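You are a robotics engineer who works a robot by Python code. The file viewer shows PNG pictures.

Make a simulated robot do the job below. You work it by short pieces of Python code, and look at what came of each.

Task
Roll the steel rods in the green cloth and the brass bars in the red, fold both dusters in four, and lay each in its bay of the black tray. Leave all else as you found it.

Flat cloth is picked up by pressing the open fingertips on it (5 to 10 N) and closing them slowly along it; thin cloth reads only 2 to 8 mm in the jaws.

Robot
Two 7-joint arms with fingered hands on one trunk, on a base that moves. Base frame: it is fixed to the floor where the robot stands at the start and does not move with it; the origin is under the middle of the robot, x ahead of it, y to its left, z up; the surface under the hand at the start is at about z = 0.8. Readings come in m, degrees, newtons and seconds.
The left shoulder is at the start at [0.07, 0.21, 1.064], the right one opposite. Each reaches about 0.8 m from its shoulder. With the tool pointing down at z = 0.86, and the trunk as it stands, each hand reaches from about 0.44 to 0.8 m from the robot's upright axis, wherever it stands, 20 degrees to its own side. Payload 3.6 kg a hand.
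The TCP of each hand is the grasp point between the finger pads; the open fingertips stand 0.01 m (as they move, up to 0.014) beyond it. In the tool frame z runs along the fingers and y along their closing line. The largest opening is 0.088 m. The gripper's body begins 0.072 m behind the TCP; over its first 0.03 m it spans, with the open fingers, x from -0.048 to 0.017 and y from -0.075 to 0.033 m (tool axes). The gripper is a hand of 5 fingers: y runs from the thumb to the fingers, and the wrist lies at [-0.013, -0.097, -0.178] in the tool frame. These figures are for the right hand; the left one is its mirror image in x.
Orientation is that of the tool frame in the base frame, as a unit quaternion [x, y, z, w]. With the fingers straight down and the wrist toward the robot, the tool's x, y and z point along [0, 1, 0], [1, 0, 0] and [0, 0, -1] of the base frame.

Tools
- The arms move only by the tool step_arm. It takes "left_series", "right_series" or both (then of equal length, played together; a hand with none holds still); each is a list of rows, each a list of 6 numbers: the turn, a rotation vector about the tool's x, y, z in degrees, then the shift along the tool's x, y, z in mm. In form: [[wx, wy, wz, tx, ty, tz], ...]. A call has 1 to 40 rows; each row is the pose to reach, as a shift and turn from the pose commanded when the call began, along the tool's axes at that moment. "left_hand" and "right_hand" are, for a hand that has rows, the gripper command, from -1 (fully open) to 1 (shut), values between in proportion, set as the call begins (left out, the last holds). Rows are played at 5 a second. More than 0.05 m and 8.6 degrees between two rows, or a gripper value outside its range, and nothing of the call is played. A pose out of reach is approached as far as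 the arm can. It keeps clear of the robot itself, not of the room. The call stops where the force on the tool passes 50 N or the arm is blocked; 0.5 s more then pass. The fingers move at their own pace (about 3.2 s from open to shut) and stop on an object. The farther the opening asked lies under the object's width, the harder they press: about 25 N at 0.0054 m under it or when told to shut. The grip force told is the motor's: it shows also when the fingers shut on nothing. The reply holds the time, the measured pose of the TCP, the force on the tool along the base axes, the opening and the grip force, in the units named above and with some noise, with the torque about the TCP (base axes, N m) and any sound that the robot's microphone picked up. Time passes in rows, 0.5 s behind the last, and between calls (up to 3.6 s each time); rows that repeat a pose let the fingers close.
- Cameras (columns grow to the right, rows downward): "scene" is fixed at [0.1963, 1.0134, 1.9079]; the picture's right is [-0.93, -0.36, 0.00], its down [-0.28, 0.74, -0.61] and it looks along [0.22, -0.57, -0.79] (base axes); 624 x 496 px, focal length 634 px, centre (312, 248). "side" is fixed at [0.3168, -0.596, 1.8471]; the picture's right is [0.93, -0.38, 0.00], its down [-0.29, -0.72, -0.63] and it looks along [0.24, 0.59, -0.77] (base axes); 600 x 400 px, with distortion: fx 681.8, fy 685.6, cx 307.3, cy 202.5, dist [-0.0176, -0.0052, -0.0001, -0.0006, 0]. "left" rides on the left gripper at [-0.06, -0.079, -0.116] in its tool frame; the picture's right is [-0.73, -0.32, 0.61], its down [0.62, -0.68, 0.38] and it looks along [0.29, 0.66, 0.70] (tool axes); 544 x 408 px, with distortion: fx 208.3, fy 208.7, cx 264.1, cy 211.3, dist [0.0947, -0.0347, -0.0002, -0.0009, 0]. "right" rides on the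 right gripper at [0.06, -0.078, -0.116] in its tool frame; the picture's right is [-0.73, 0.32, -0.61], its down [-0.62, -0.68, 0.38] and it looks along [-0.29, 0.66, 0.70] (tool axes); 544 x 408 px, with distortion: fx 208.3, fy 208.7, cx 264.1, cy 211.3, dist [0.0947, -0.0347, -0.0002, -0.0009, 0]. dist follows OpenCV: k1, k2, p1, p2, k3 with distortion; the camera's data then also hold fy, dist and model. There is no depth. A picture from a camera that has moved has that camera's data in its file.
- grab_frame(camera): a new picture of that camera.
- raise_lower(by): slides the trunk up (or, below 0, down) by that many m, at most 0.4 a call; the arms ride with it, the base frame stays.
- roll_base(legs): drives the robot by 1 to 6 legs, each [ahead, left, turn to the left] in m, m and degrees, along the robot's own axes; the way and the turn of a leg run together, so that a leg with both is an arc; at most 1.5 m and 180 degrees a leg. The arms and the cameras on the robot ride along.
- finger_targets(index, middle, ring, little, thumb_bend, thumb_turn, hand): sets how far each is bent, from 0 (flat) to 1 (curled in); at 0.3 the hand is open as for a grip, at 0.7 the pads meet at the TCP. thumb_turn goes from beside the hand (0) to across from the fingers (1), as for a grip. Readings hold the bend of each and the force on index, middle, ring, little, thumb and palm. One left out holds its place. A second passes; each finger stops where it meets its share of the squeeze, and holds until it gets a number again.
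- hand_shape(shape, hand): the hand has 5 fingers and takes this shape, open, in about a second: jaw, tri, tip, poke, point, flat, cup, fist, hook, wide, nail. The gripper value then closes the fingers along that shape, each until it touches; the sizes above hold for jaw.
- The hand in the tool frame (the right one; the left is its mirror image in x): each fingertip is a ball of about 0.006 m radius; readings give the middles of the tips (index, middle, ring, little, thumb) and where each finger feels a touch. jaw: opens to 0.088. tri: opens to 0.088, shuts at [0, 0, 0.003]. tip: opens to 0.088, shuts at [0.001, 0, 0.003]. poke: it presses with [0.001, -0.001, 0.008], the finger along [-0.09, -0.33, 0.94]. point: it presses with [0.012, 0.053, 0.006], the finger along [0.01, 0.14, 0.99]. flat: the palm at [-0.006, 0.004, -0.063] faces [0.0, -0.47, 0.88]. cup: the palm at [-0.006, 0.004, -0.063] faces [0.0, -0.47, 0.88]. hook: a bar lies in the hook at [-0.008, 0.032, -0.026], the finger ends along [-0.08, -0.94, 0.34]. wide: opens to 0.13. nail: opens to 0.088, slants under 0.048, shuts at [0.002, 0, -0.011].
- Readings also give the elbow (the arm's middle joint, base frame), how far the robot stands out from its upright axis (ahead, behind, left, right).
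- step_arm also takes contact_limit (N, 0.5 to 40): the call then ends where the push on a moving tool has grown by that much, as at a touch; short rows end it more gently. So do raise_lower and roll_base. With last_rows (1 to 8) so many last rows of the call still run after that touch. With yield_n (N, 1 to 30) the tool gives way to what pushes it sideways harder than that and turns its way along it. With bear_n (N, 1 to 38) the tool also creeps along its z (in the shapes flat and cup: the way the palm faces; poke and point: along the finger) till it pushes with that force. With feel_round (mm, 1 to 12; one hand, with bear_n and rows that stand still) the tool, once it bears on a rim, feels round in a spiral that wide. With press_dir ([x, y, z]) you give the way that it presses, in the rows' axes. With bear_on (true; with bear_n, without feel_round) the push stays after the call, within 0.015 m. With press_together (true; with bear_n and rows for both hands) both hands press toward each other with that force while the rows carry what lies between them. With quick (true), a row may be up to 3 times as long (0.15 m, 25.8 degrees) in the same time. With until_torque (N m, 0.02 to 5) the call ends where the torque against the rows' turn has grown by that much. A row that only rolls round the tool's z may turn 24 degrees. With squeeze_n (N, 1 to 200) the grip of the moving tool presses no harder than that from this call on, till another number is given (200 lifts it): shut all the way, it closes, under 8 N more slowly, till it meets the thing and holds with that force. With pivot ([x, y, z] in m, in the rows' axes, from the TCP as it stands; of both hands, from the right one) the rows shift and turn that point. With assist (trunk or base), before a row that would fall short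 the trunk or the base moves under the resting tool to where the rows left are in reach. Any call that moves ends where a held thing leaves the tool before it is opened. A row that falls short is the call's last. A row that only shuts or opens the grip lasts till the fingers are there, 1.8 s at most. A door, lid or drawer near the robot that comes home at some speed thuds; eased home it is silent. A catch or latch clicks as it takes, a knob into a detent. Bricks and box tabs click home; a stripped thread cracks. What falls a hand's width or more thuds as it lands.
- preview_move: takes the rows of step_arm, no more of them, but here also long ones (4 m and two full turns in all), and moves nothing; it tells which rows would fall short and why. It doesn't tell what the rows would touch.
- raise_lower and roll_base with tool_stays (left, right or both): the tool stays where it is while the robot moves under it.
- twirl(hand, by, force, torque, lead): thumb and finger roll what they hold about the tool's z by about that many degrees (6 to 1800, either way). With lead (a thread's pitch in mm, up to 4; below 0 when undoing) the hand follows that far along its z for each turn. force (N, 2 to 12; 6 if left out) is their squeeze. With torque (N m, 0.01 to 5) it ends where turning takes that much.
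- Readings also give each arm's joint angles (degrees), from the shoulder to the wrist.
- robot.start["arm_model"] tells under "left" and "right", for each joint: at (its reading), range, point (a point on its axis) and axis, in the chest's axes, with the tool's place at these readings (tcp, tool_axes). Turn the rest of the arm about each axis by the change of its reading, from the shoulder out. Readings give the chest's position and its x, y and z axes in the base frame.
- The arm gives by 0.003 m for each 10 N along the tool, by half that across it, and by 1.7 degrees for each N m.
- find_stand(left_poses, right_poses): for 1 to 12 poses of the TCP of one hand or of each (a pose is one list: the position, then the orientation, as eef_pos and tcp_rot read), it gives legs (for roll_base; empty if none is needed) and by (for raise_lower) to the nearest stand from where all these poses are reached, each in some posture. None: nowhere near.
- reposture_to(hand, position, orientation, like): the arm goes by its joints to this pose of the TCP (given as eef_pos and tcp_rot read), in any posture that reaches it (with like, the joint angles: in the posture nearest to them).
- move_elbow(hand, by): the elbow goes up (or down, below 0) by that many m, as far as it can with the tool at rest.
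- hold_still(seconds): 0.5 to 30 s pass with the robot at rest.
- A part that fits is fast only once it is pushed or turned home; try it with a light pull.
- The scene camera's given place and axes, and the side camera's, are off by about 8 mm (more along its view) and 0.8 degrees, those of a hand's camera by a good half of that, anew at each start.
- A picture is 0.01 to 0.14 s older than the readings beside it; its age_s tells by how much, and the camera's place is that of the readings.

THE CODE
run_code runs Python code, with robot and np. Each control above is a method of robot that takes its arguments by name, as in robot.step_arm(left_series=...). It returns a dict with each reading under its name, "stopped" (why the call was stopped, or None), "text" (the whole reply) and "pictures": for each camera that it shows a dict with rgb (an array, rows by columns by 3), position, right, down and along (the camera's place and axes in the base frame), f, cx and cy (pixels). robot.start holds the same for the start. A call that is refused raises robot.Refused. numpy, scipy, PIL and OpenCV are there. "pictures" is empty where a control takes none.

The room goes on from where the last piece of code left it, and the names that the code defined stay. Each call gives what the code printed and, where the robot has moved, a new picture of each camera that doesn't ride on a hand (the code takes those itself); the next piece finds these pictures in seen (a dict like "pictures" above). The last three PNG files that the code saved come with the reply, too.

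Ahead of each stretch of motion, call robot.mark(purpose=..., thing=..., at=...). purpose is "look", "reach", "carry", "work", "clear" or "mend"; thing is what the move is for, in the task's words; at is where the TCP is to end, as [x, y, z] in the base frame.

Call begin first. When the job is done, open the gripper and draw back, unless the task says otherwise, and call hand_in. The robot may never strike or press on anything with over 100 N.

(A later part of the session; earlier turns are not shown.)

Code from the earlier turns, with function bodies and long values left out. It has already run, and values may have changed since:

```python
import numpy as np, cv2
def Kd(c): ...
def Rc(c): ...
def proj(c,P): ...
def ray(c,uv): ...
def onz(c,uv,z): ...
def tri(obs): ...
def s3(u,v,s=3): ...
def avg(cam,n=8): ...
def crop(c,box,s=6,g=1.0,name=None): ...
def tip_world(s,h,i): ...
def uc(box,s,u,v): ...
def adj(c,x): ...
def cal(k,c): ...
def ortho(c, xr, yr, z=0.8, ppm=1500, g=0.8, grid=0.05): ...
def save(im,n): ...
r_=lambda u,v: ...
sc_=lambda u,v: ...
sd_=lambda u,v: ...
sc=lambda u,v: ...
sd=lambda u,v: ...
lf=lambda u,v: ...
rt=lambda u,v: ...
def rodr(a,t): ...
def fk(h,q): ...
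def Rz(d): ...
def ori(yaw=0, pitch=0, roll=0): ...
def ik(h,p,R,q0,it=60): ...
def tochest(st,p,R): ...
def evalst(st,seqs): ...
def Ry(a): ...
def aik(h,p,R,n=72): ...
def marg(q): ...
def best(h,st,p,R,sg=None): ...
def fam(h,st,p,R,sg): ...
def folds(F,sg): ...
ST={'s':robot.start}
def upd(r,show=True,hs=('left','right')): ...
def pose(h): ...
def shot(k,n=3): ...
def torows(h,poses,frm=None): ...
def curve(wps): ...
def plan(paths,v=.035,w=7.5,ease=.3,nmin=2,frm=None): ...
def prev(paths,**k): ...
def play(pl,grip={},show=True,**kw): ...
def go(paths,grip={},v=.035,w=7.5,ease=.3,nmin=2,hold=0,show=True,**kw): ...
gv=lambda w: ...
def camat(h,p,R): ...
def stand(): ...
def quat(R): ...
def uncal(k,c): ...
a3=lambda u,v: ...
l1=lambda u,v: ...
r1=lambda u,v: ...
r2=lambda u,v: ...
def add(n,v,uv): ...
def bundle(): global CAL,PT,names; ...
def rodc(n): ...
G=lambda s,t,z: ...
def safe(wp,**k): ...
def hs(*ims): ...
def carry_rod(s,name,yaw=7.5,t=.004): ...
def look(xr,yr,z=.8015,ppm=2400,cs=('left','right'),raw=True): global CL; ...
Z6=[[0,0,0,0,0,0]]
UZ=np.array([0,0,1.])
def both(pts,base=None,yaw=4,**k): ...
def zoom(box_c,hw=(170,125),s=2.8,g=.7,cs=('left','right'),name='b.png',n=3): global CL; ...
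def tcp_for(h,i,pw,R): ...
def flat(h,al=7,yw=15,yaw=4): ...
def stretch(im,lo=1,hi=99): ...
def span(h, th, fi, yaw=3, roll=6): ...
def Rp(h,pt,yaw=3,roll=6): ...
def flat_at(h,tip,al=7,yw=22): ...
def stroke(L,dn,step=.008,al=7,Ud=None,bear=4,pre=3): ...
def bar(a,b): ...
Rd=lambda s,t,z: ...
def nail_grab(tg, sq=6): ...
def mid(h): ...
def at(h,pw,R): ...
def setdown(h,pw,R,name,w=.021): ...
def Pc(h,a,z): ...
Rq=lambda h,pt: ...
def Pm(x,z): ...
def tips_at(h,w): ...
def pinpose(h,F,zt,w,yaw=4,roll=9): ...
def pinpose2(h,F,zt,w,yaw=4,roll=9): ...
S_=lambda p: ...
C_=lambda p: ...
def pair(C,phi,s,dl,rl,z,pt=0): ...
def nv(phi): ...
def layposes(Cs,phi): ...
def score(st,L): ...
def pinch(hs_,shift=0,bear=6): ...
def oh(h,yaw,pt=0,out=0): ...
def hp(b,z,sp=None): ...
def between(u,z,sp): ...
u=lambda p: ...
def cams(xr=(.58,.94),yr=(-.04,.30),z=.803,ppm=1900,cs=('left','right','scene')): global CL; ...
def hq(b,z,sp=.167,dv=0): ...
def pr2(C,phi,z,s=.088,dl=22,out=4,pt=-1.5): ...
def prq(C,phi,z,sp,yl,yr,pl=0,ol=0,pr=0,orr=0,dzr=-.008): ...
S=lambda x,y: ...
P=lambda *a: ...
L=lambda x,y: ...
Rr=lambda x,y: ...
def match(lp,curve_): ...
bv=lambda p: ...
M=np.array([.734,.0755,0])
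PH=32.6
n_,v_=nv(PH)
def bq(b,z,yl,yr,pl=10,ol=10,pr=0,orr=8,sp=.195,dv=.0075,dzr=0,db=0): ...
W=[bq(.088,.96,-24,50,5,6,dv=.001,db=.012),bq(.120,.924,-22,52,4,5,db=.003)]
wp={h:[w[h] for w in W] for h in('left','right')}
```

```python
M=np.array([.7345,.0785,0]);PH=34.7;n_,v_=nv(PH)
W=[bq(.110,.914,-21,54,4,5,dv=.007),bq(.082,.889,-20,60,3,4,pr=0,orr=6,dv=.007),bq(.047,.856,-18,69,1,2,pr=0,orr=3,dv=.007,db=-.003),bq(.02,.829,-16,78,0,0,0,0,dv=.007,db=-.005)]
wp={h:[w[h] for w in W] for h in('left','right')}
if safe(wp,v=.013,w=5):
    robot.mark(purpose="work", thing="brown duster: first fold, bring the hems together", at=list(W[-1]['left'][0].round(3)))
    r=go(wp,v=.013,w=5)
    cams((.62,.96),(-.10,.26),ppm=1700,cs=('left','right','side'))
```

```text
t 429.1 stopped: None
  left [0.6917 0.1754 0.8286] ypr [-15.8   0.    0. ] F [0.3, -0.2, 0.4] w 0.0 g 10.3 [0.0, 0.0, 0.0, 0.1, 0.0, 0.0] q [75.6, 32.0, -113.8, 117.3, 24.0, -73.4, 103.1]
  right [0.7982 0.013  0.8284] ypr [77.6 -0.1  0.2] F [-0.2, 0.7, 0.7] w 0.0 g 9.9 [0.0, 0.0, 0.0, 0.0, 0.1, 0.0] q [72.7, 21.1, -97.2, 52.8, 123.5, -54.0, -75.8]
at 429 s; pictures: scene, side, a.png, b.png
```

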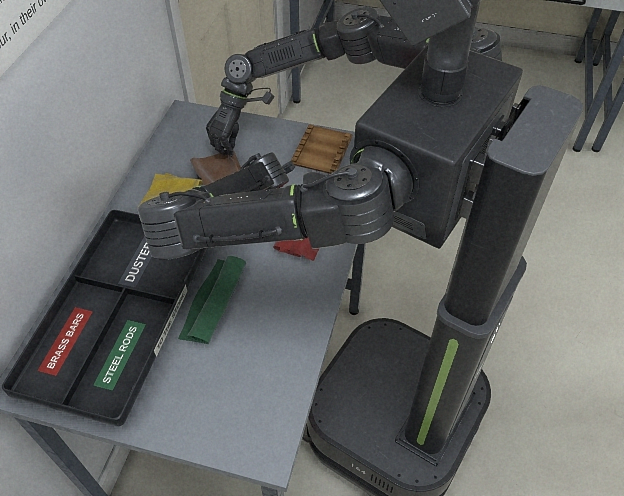

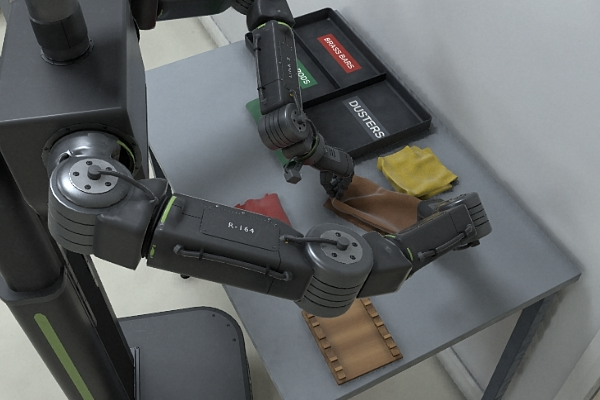

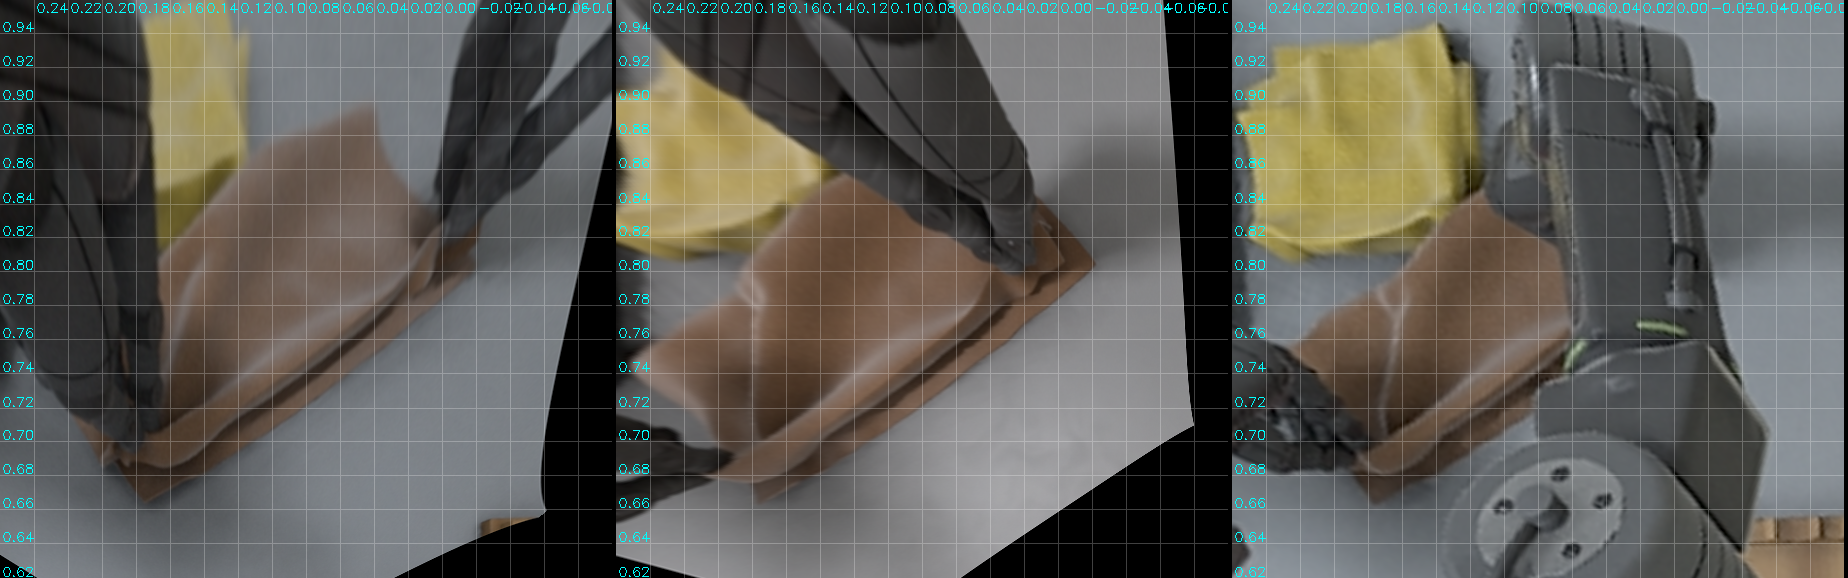

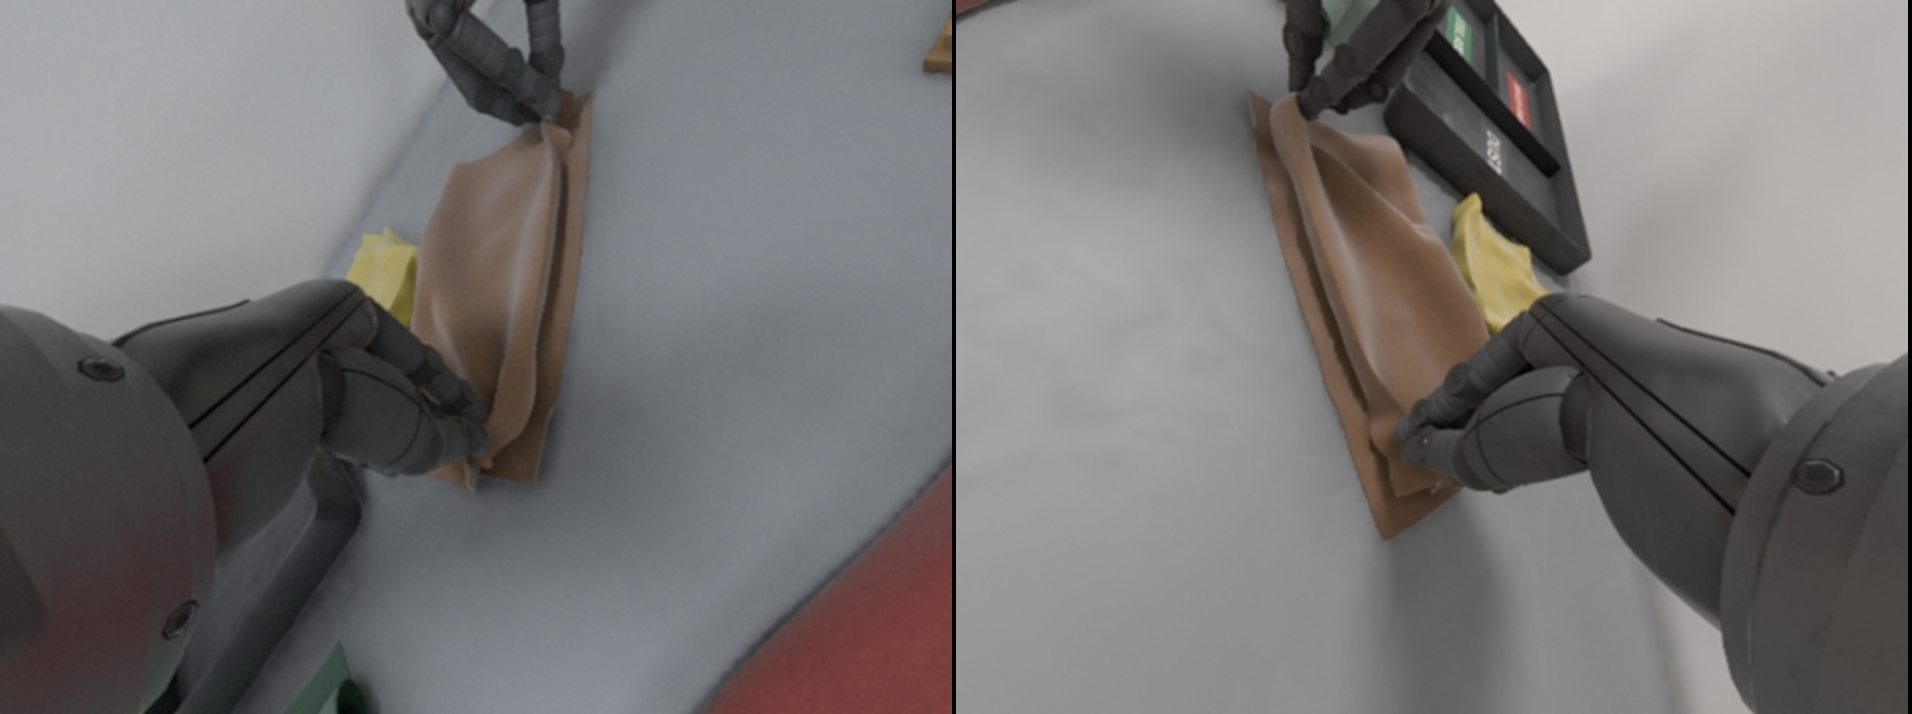

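```python
W=[bq(.0155,.820,-16,80,0,0,0,0,dv=.0065,db=-.003),bq(.0145,.8125,-16,82,0,0,0,0,dv=.0065,db=-.003)]
wp={h:[w[h] for w in W] for h in('left','right')}
if safe(wp,v=.006,w=5):
    r=go(wp,v=.006,w=5,hold=2)
    print(r['left_mean force'],r['right_mean force'],[tip_world(r,h,i).round(4) for h in('left','right') for i in(0,1,4)])
    cams((.62,.96),(-.10,.26),ppm=1700,cs=('left','right','side'))
```

```text
t 430.6 stopped: None
  left [0.6863 0.1729 0.8132] ypr [-16.3   0.1   0.1] F [0.2, -0.3, 3.1] w 0.0 g 10.1 [0.0, 0.0, 0.1, 0.0, 0.0, 0.1] q [73.4, 31.0, -114.3, 115.6, 21.9, -72.7, 103.5]
  right [0.7961 0.0107 0.8149] ypr [82.1 -0.3 -0.3] F [-0.5, 0.5, 5.3] w 0.0 g 9.8 [0.1, 0.0, 0.0, 0.1, 0.1, 0.0] q [70.5, 18.6, -95.5, 46.9, 124.0, -57.8, -83.3]
[-0.03, -0.2, 2.24] [-0.34, 0.21, 4.7] [array([0.6873, 0.1673, 0.8095]), array([0.6888, 0.1833, 0.8088]), array([0.6806, 0.1745, 0.8117]), array([0.7887, 0.0114, 0.812 ]), array([0.8052, 0.0115, 0.81  ]), array([0.7953, 0.0082, 0.8136])]
at 431 s; pictures: scene, side, a.png, b.png
```

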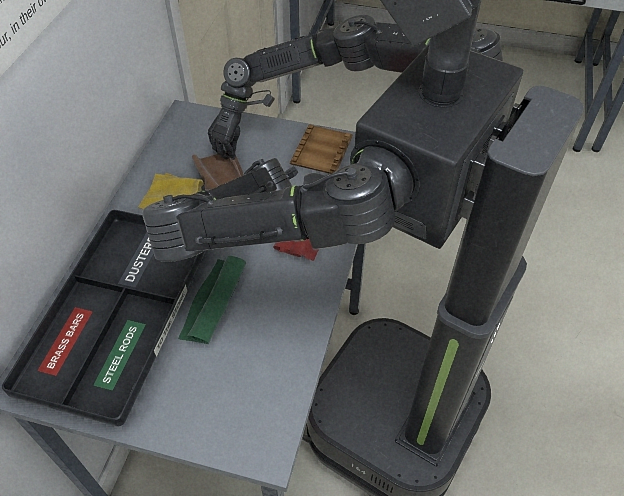

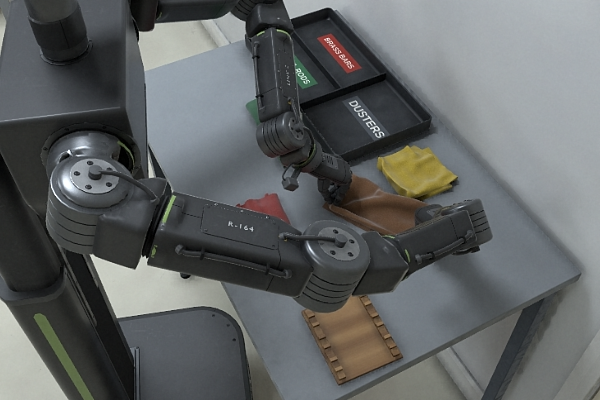

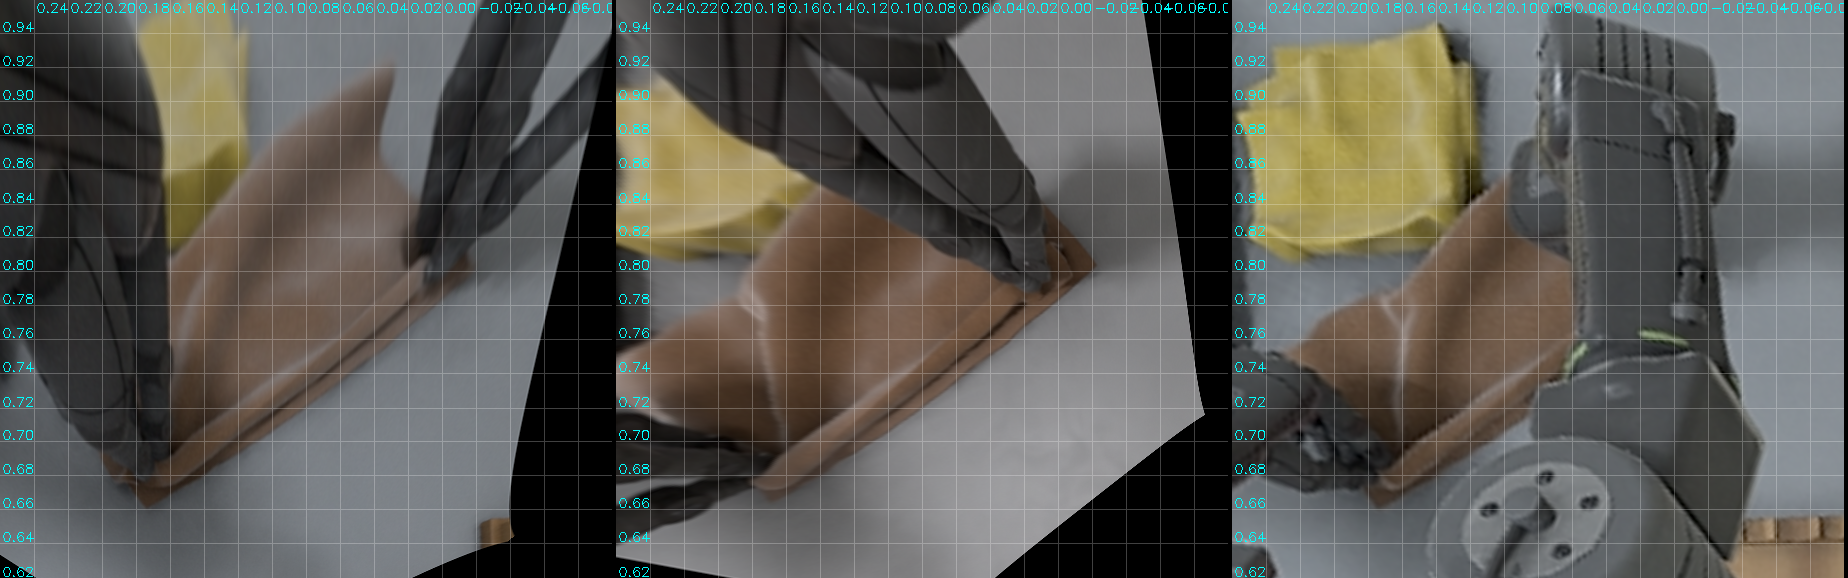

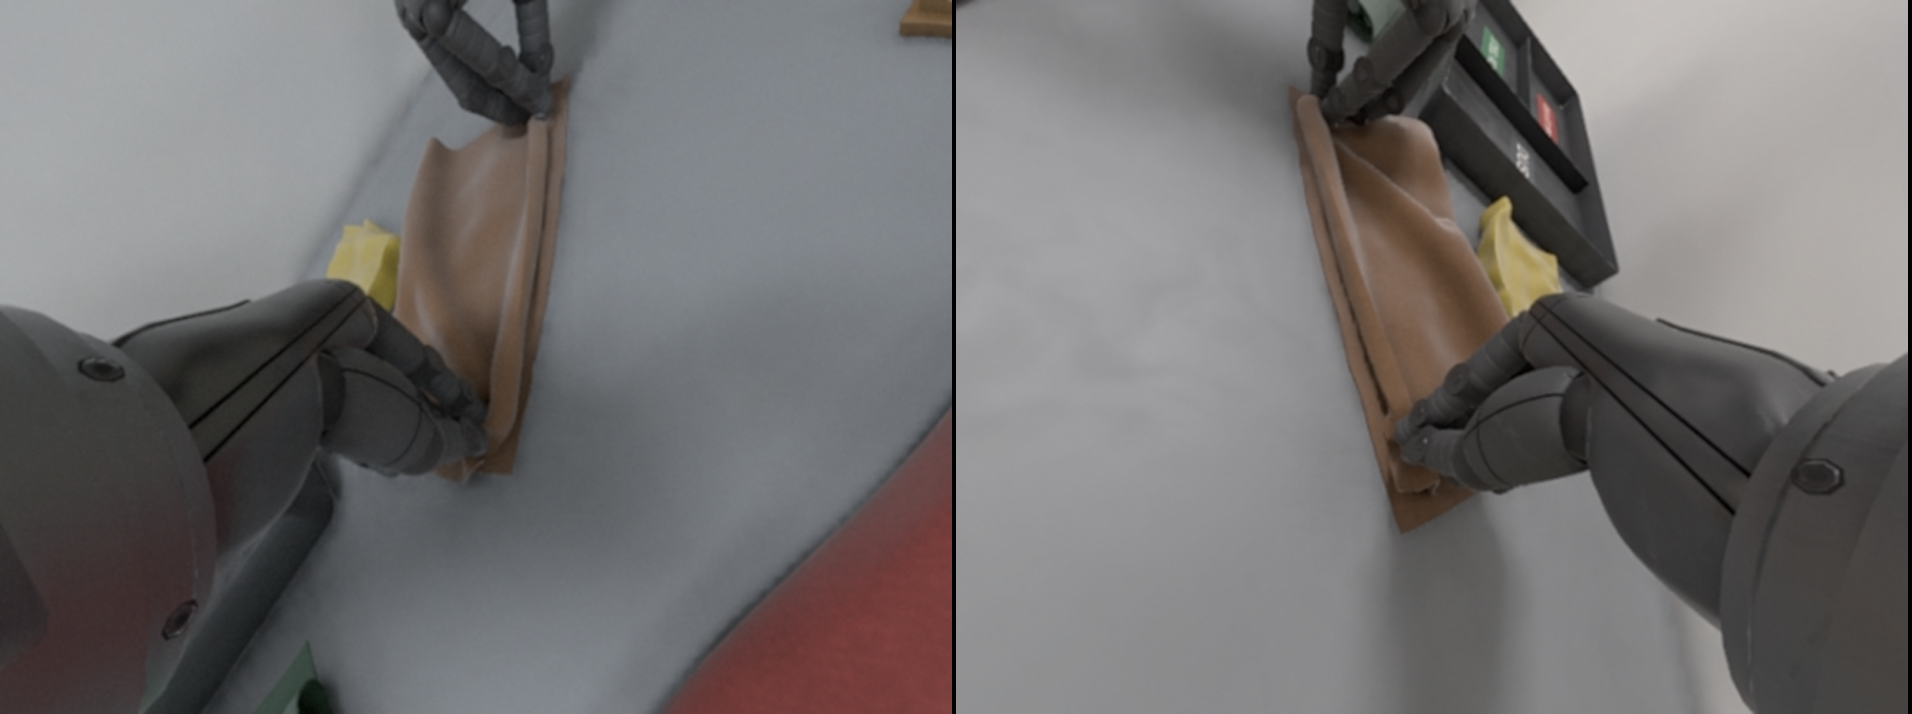

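```python
wp={h:[(pose(h)[0]-n_*.055-UZ*(.0005 if h=='left' else 0),Rz(-5 if h=='left' else 0)@pose(h)[1])] for h in('left','right')}
if safe(wp,v=.009,w=5):
    robot.mark(purpose="work", thing="brown duster: draw the strip clear of the yellow one", at=list(wp['left'][0][0].round(3)))
    r=go(wp,v=.009,w=5)
    cams((.58,.92),(-.10,.26),ppm=1700,cs=('left','right','side'))
```

```text
t 432.7 stopped: None
  left [0.6414 0.1408 0.8129] ypr [-21.1   0.    0.2] F [0.6, 0.6, 2.7] w 0.0 g 10.1 [0.0, 0.0, 0.0, 0.0, 0.0, 0.0] q [71.5, 24.9, -115.0, 118.2, 20.0, -77.7, 104.9]
  right [ 0.7507 -0.0206  0.8143] ypr [82.1 -0.3 -0.3] F [0.2, 1.4, 3.2] w 0.0 g 10.1 [0.0, 0.0, 0.1, 0.0, 0.1, 0.0] q [71.6, 31.2, -98.9, 65.0, 123.1, -52.5, -79.7]
at 433 s; pictures: scene, side, a.png, b.png
```

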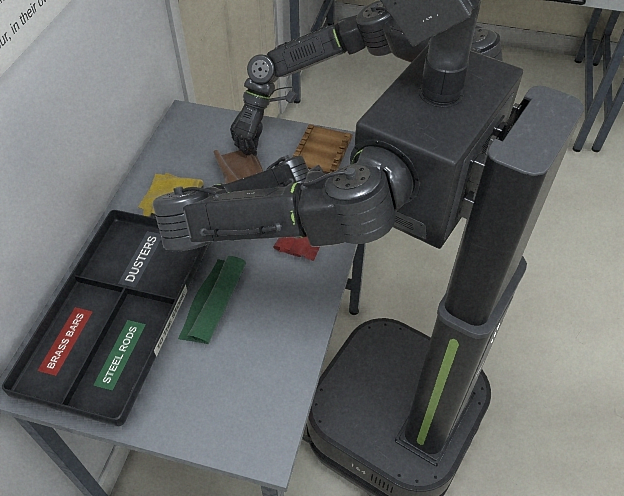

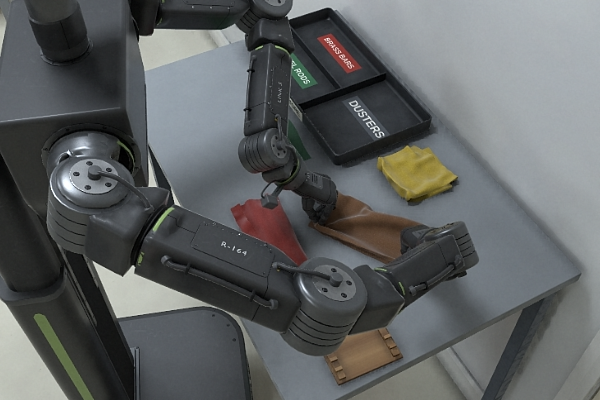

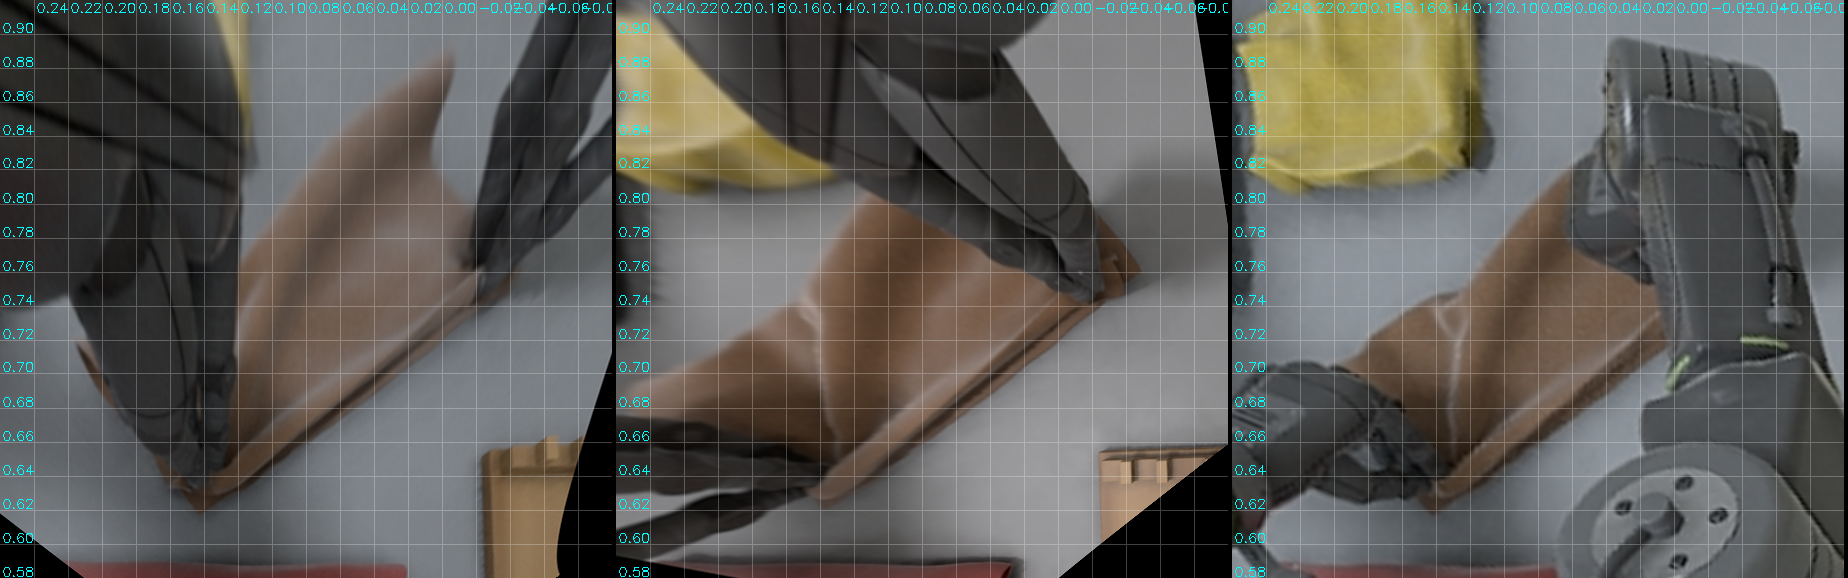

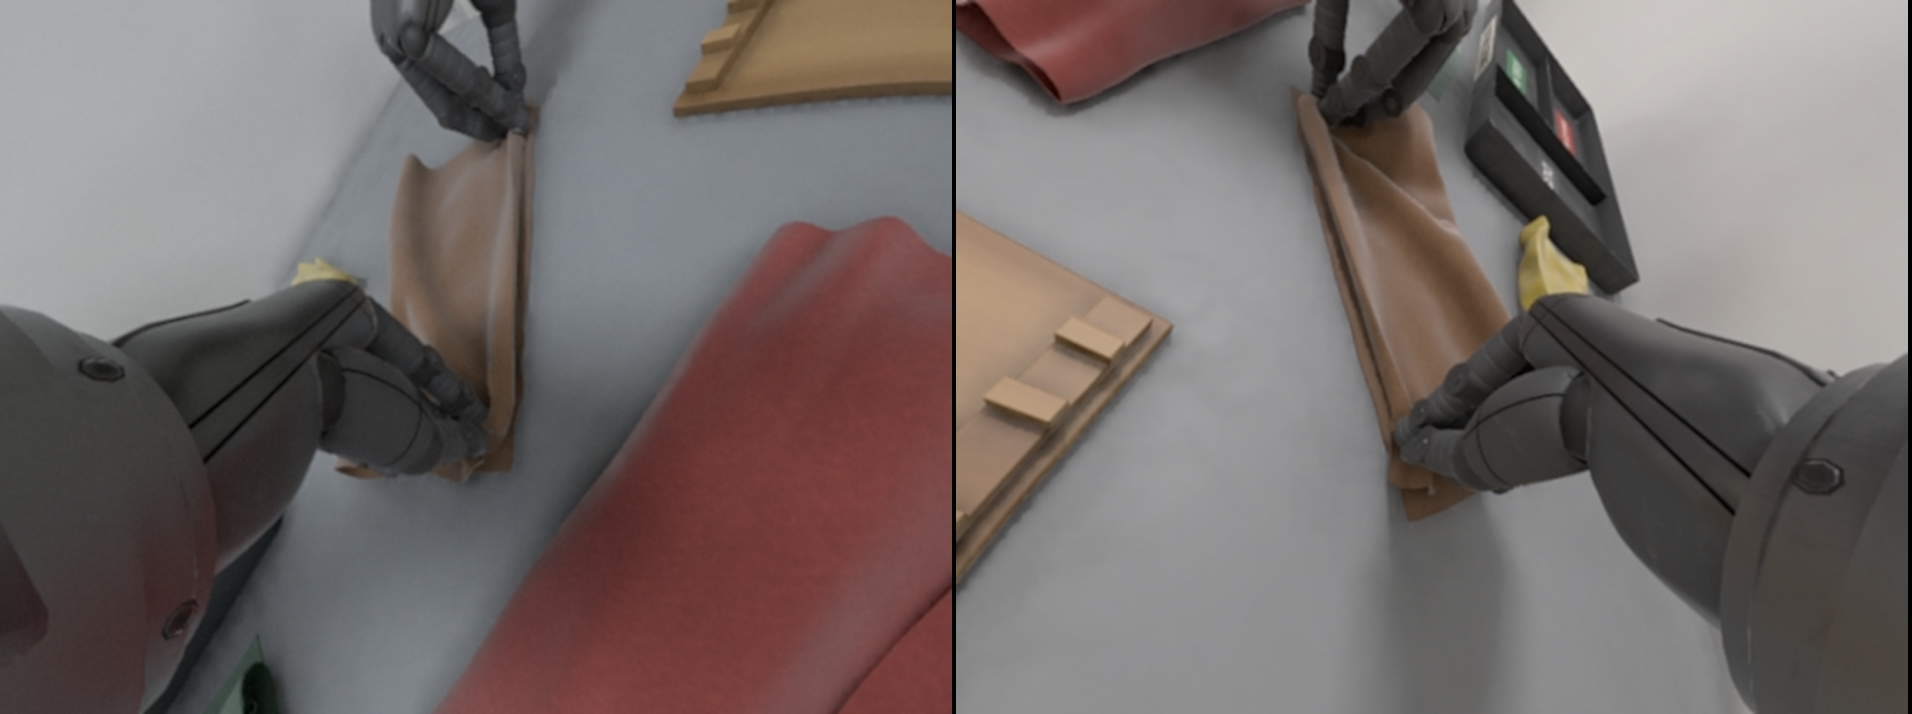

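```python
robot.mark(purpose="clear", thing="brown duster: let go of the corners", at=[.63,.145,.84])
pl={}
for h in('left','right'):
    p,R=pose(h);y=R[:,1].copy();y[2]=0
    zs=[.8150,.8152,.8152,.8152,.8152,.8152,.816,.822,.834]
    ds=[0,.002,.005,.009,.013,.016,.018,.018,.017]
    pl[h]=[(np.r_[(p-y*d)[:2],z+(0 if h=='left' else .001)],R) for d,z in zip(ds,zs)]
r=play(pl,grip={'left':gv(.031),'right':gv(.031)})
cams((.58,.92),(-.10,.26),ppm=1700,cs=('left','right','side'))
```

```text
t 435.6 stopped: None
  left [0.6261 0.1467 0.8331] ypr [-21.2   0.    0.2] F [0.5, 0.1, 0.6] w 0.0316 g 0.1 [0.1, 0.1, 0.0, 0.0, 0.0, 0.0] q [76.8, 24.3, -118.2, 124.0, 22.5, -80.4, 109.5]
  right [ 0.7478 -0.0388  0.8334] ypr [82.  -0.2 -0.2] F [0.1, 0.7, -0.5] w 0.0325 g 0.1 [0.0, 0.1, 0.0, 0.1, 0.1, 0.0] q [74.5, 34.3, -100.3, 67.7, 124.7, -53.8, -79.7]
at 436 s; pictures: scene, side, a.png, b.png
```

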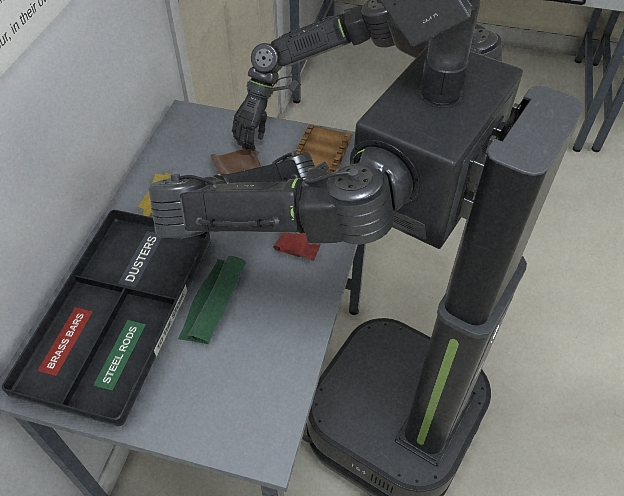

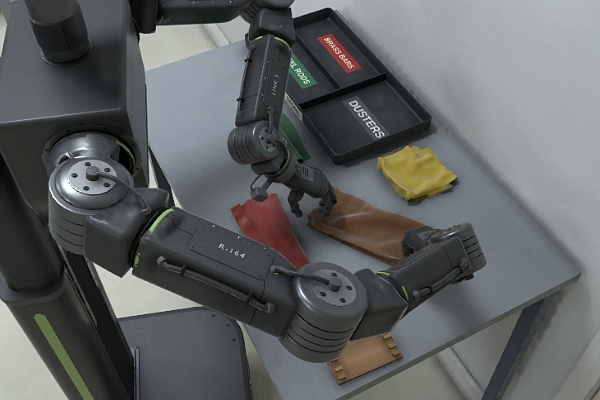

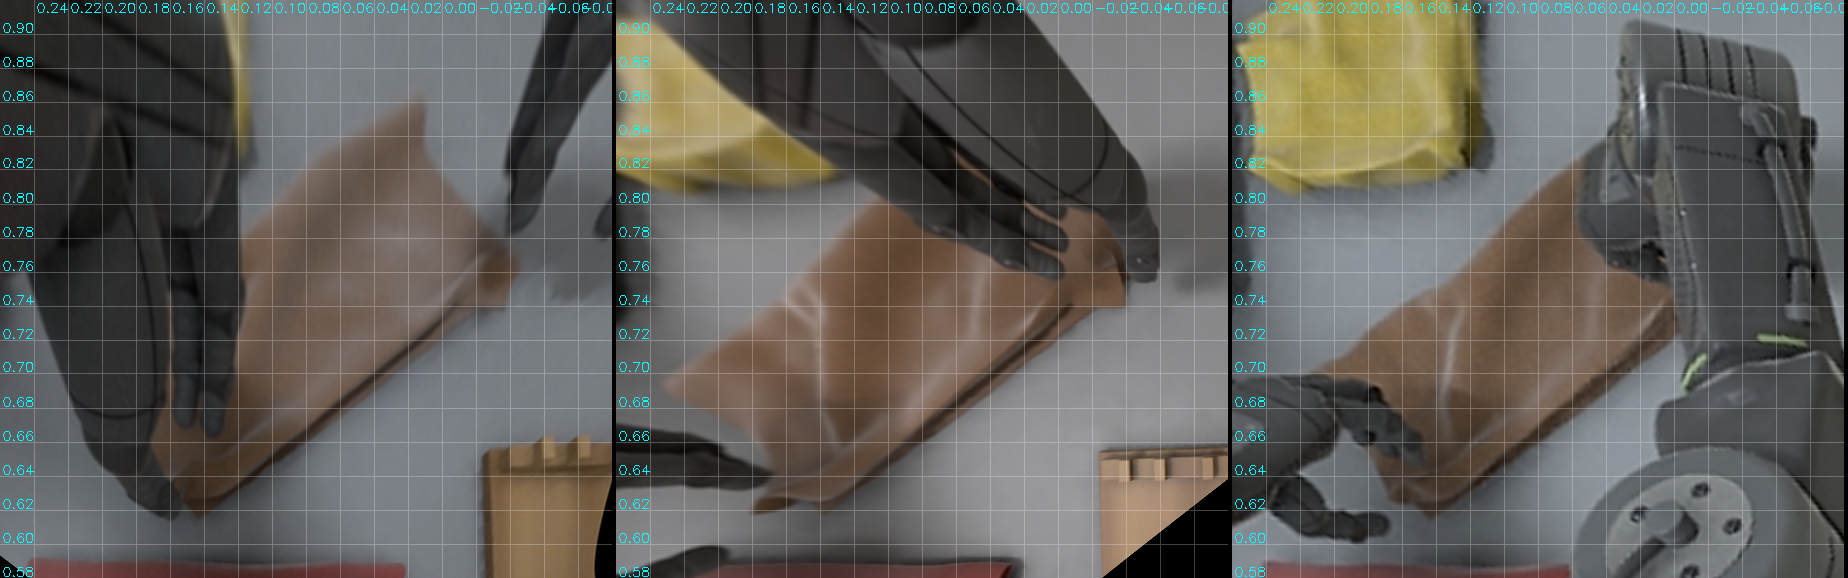

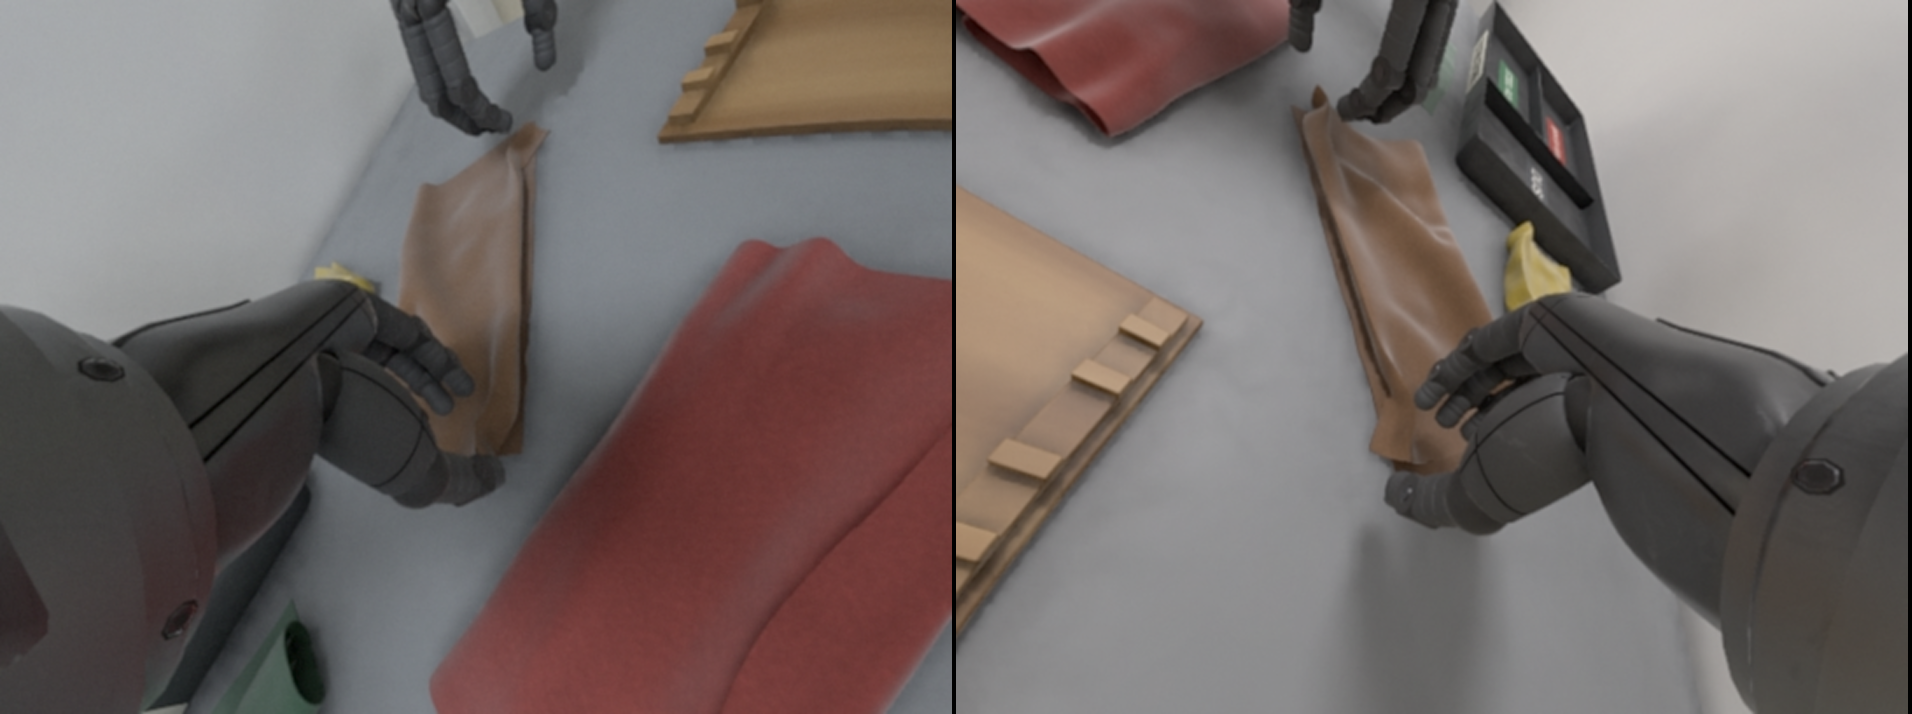

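```python
Cc=(.729,.083);F2=-51.5
w=pr2(Cc,F2,.862,s=.076,dl=18,out=9,pt=-2)
for h in w:
    f=fam(h,stand(),*pr2(Cc,F2,.813,s=.076,dl=18,out=9,pt=-2)[h],-1);print(h,w[h][0].round(3),f[0],np.round(f[1]))
wp={'left':[(P(.645,.152,.868),oh('left',-30,0,3)),(P(.715,.15,.885),oh('left',-52,-1,7)),w['left']],
    'right':[(P(.742,-.034,.868),oh('right',62,0,2)),(P(.715,.0,.885),oh('right',12,-1,6)),w['right']]}
if safe(wp,v=.02,w=8):
    robot.mark(purpose="reach", thing="brown duster: centre line for the second fold", at=list(w['left'][0].round(3)))
    r=go(wp,v=.02,w=8)
    cams((.58,.92),(-.10,.26),ppm=1700,cs=('left','right','side'))
```

```text
left [0.759 0.107 0.862] 48 [ 67.  28. -96.  80.  86. -32.  -7.]
right [0.699 0.059 0.862] 11 [  89.   15. -132.  106.   33.  -69.  142.]
t 441.2 stopped: None
  left [0.7594 0.1077 0.862 ] ypr [-69.   -1.8  -9. ] F [0.1, 0.7, 0.1] w 0.0316 g 0.1 [0.0, 0.1, 0.1, 0.0, 0.0, 0.0] q [90.5, 26.1, -122.9, 88.4, 103.3, -18.1, -1.6]
  right [0.6991 0.0603 0.8622] ypr [-33.4  -1.9   8.9] F [-0.9, 0.3, 0.3] w 0.0325 g 0.1 [0.0, 0.0, 0.0, 0.0, 0.0, 0.0] q [82.9, 24.5, -115.5, 113.6, 32.3, -81.0, 129.0]
at 441 s; pictures: scene, side, a.png, b.png
```

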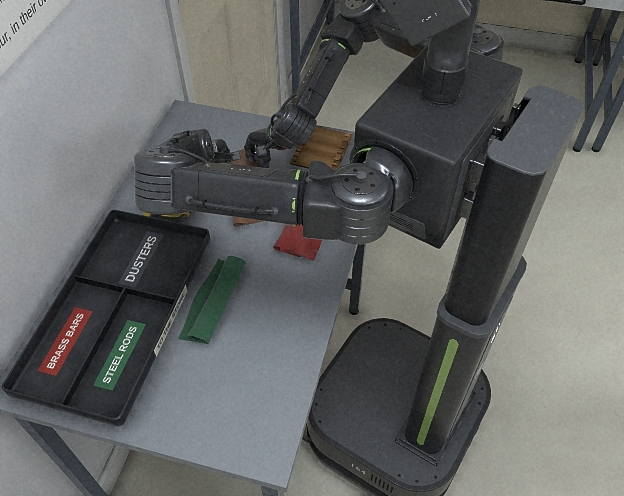

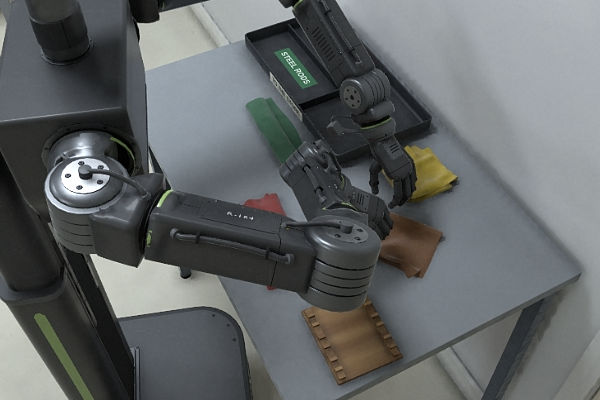

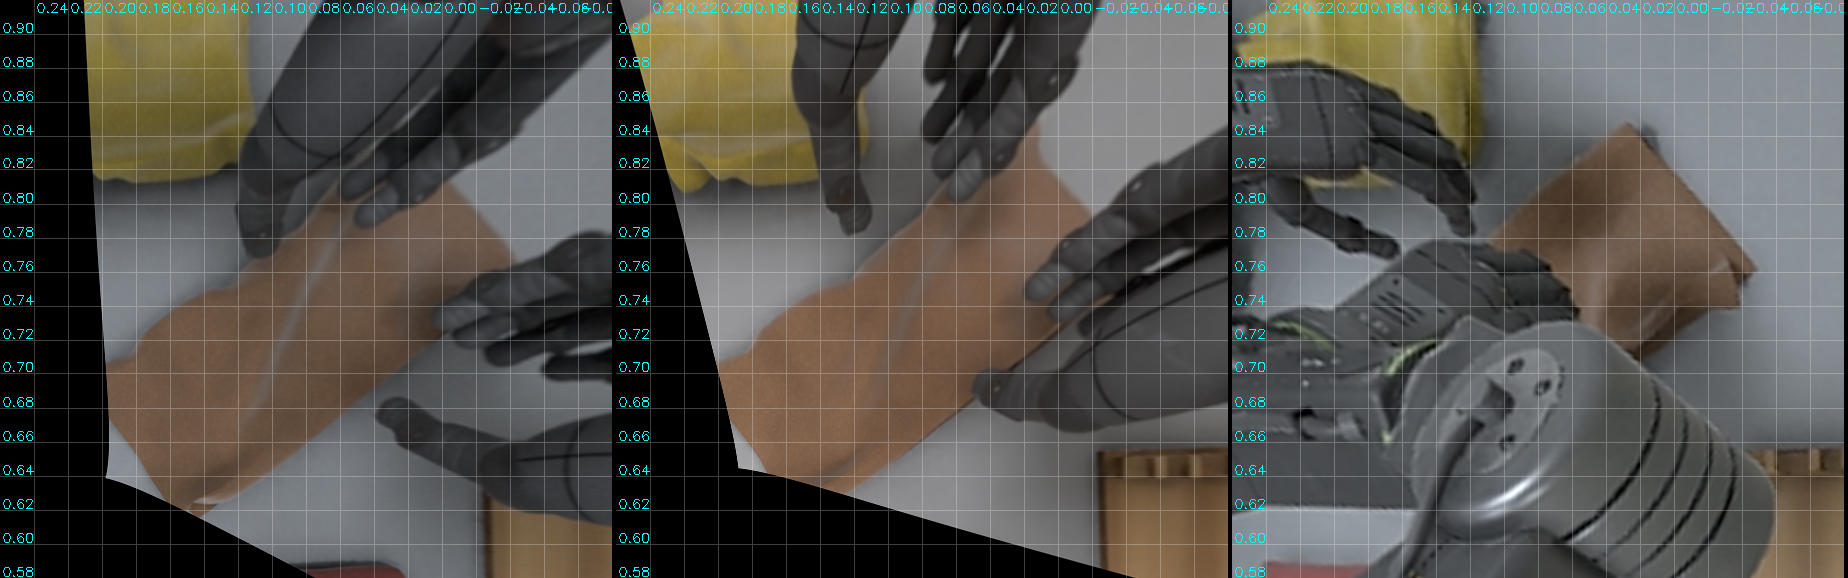

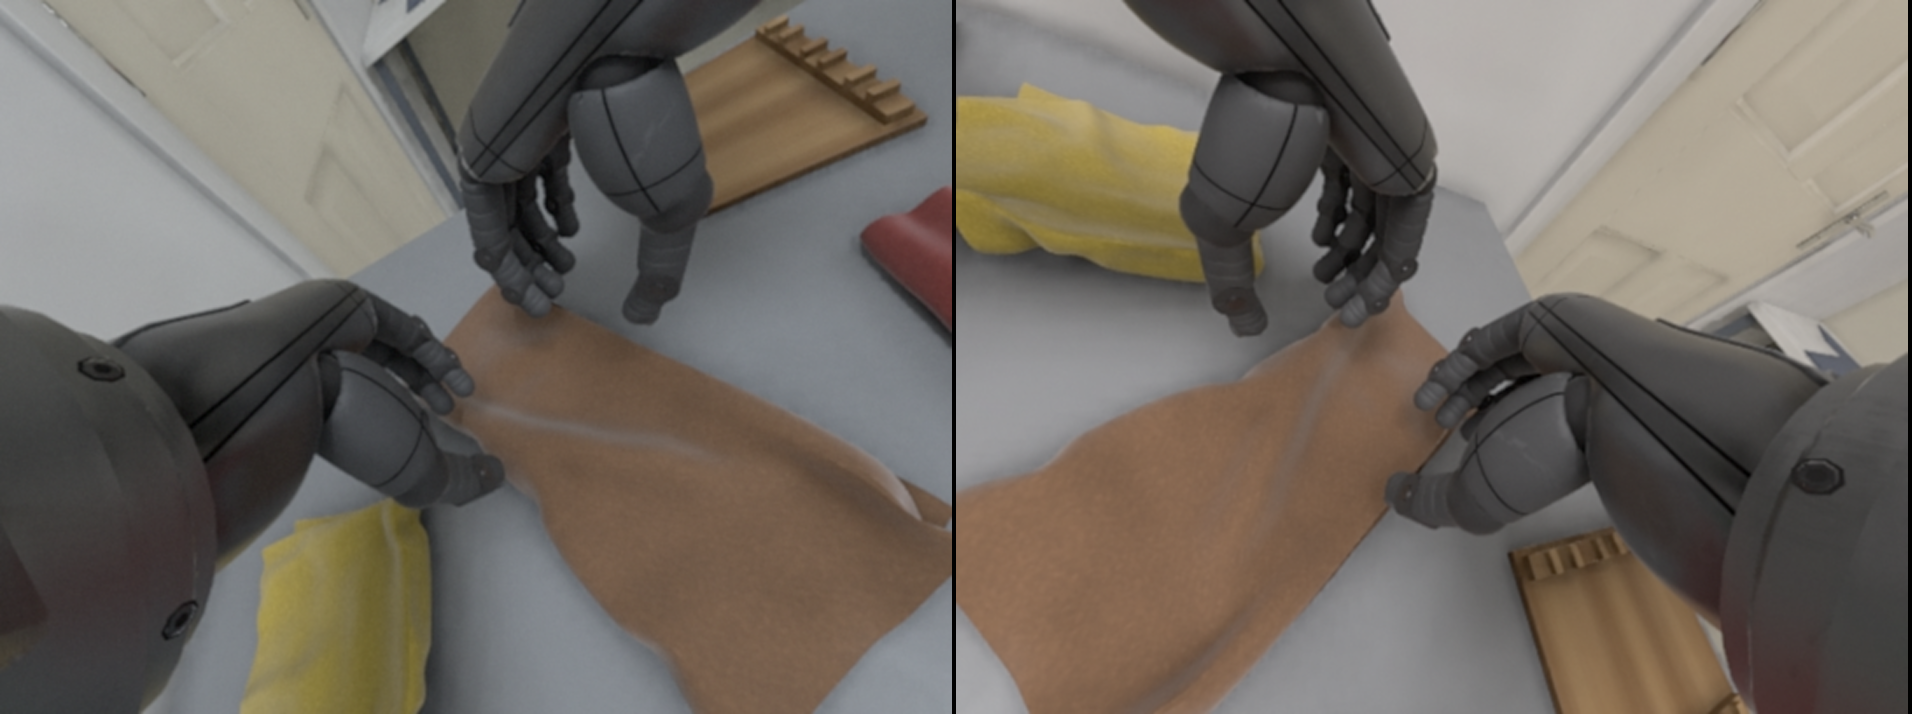

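```python
Cc=(.729,.082);F2=-51.5
w=pr2(Cc,F2,.8155,s=.072,dl=18,out=9.5,pt=-1.5)
for h in w:
    T=np.array(ST['s'][h+'_fingertips']);print(h,((w[h][1]@T.T).T+w[h][0]).round(4)[[0,1,2,4]])
wp={h:[w[h]] for h in w}
if safe(wp,v=.012,w=5):
    robot.mark(purpose="reach", thing="brown duster: centre line for the second fold", at=list(w['left'][0].round(3)))
    r=go(wp,v=.012,w=5)
    r=upd(robot.step_arm(left_series=Z6*5,right_series=Z6*5,bear_n=7))
    for h in w: print([tip_world(r,h,i).round(4) for i in (0,1,2,4)],r[h+'_ft_torque'])
    zoom(P(.729,.082,.81),hw=(150,115),s=3.0)
```

```text
left [[0.7601 0.0819 0.8137]
 [0.7722 0.0876 0.8115]
 [0.7863 0.092  0.8115]
 [0.749  0.1254 0.8133]]
right [[0.7217 0.0524 0.8144]
 [0.7144 0.0412 0.8111]
 [0.7069 0.0277 0.8122]
 [0.6832 0.0722 0.8137]]
t 442.9 stopped: None
  left [0.7565 0.1046 0.8156] ypr [-69.2  -1.7  -9.7] F [0.0, -0.2, 0.5] w 0.0316 g 0.0 [0.0, 0.1, 0.0, 0.0, 0.1, 0.0] q [82.8, 24.3, -120.7, 82.3, 104.0, -16.9, -6.8]
  right [0.7003 0.0589 0.8155] ypr [-33.9  -1.7   9.5] F [-0.9, -0.8, 0.3] w 0.0325 g 0.2 [0.0, 0.1, 0.0, 0.0, 0.0, 0.1] q [80.1, 21.6, -121.0, 107.8, 28.3, -76.1, 133.9]
t 444.5 stopped: None
  left [0.7559 0.1038 0.8116] ypr [-69.2  -1.7  -9.5] F [-0.5, 0.5, 8.5] w 0.0311 g 0.0 [0.1, 0.0, 0.0, 0.1, 0.0, 0.0] q [81.8, 24.0, -120.2, 81.3, 104.0, -16.9, -7.6]
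  right [0.7014 0.0597 0.813 ] ypr [-34.   -1.8   9.6] F [-1.7, -1.0, 7.4] w 0.0305 g 0.0 [0.0, 0.0, 0.0, 0.0, 0.1, 0.1] q [79.5, 21.3, -120.8, 106.7, 28.1, -75.6, 133.6]
[array([0.7588, 0.0813, 0.8099]), array([0.7709, 0.087 , 0.8077]), array([0.7851, 0.0914, 0.8077]), array([0.7482, 0.1244, 0.8082])] [0.09, -0.05, 0.04]
[array([0.7223, 0.0525, 0.812 ]), array([0.7147, 0.0411, 0.8097]), array([0.7074, 0.0277, 0.8098]), array([0.6837, 0.0723, 0.8095])] [-0.03, -0.05, -0.01]
left box 147 97 s 3.0
right box 81 103 s 3.0
at 445 s; pictures: scene, side, b.png
```

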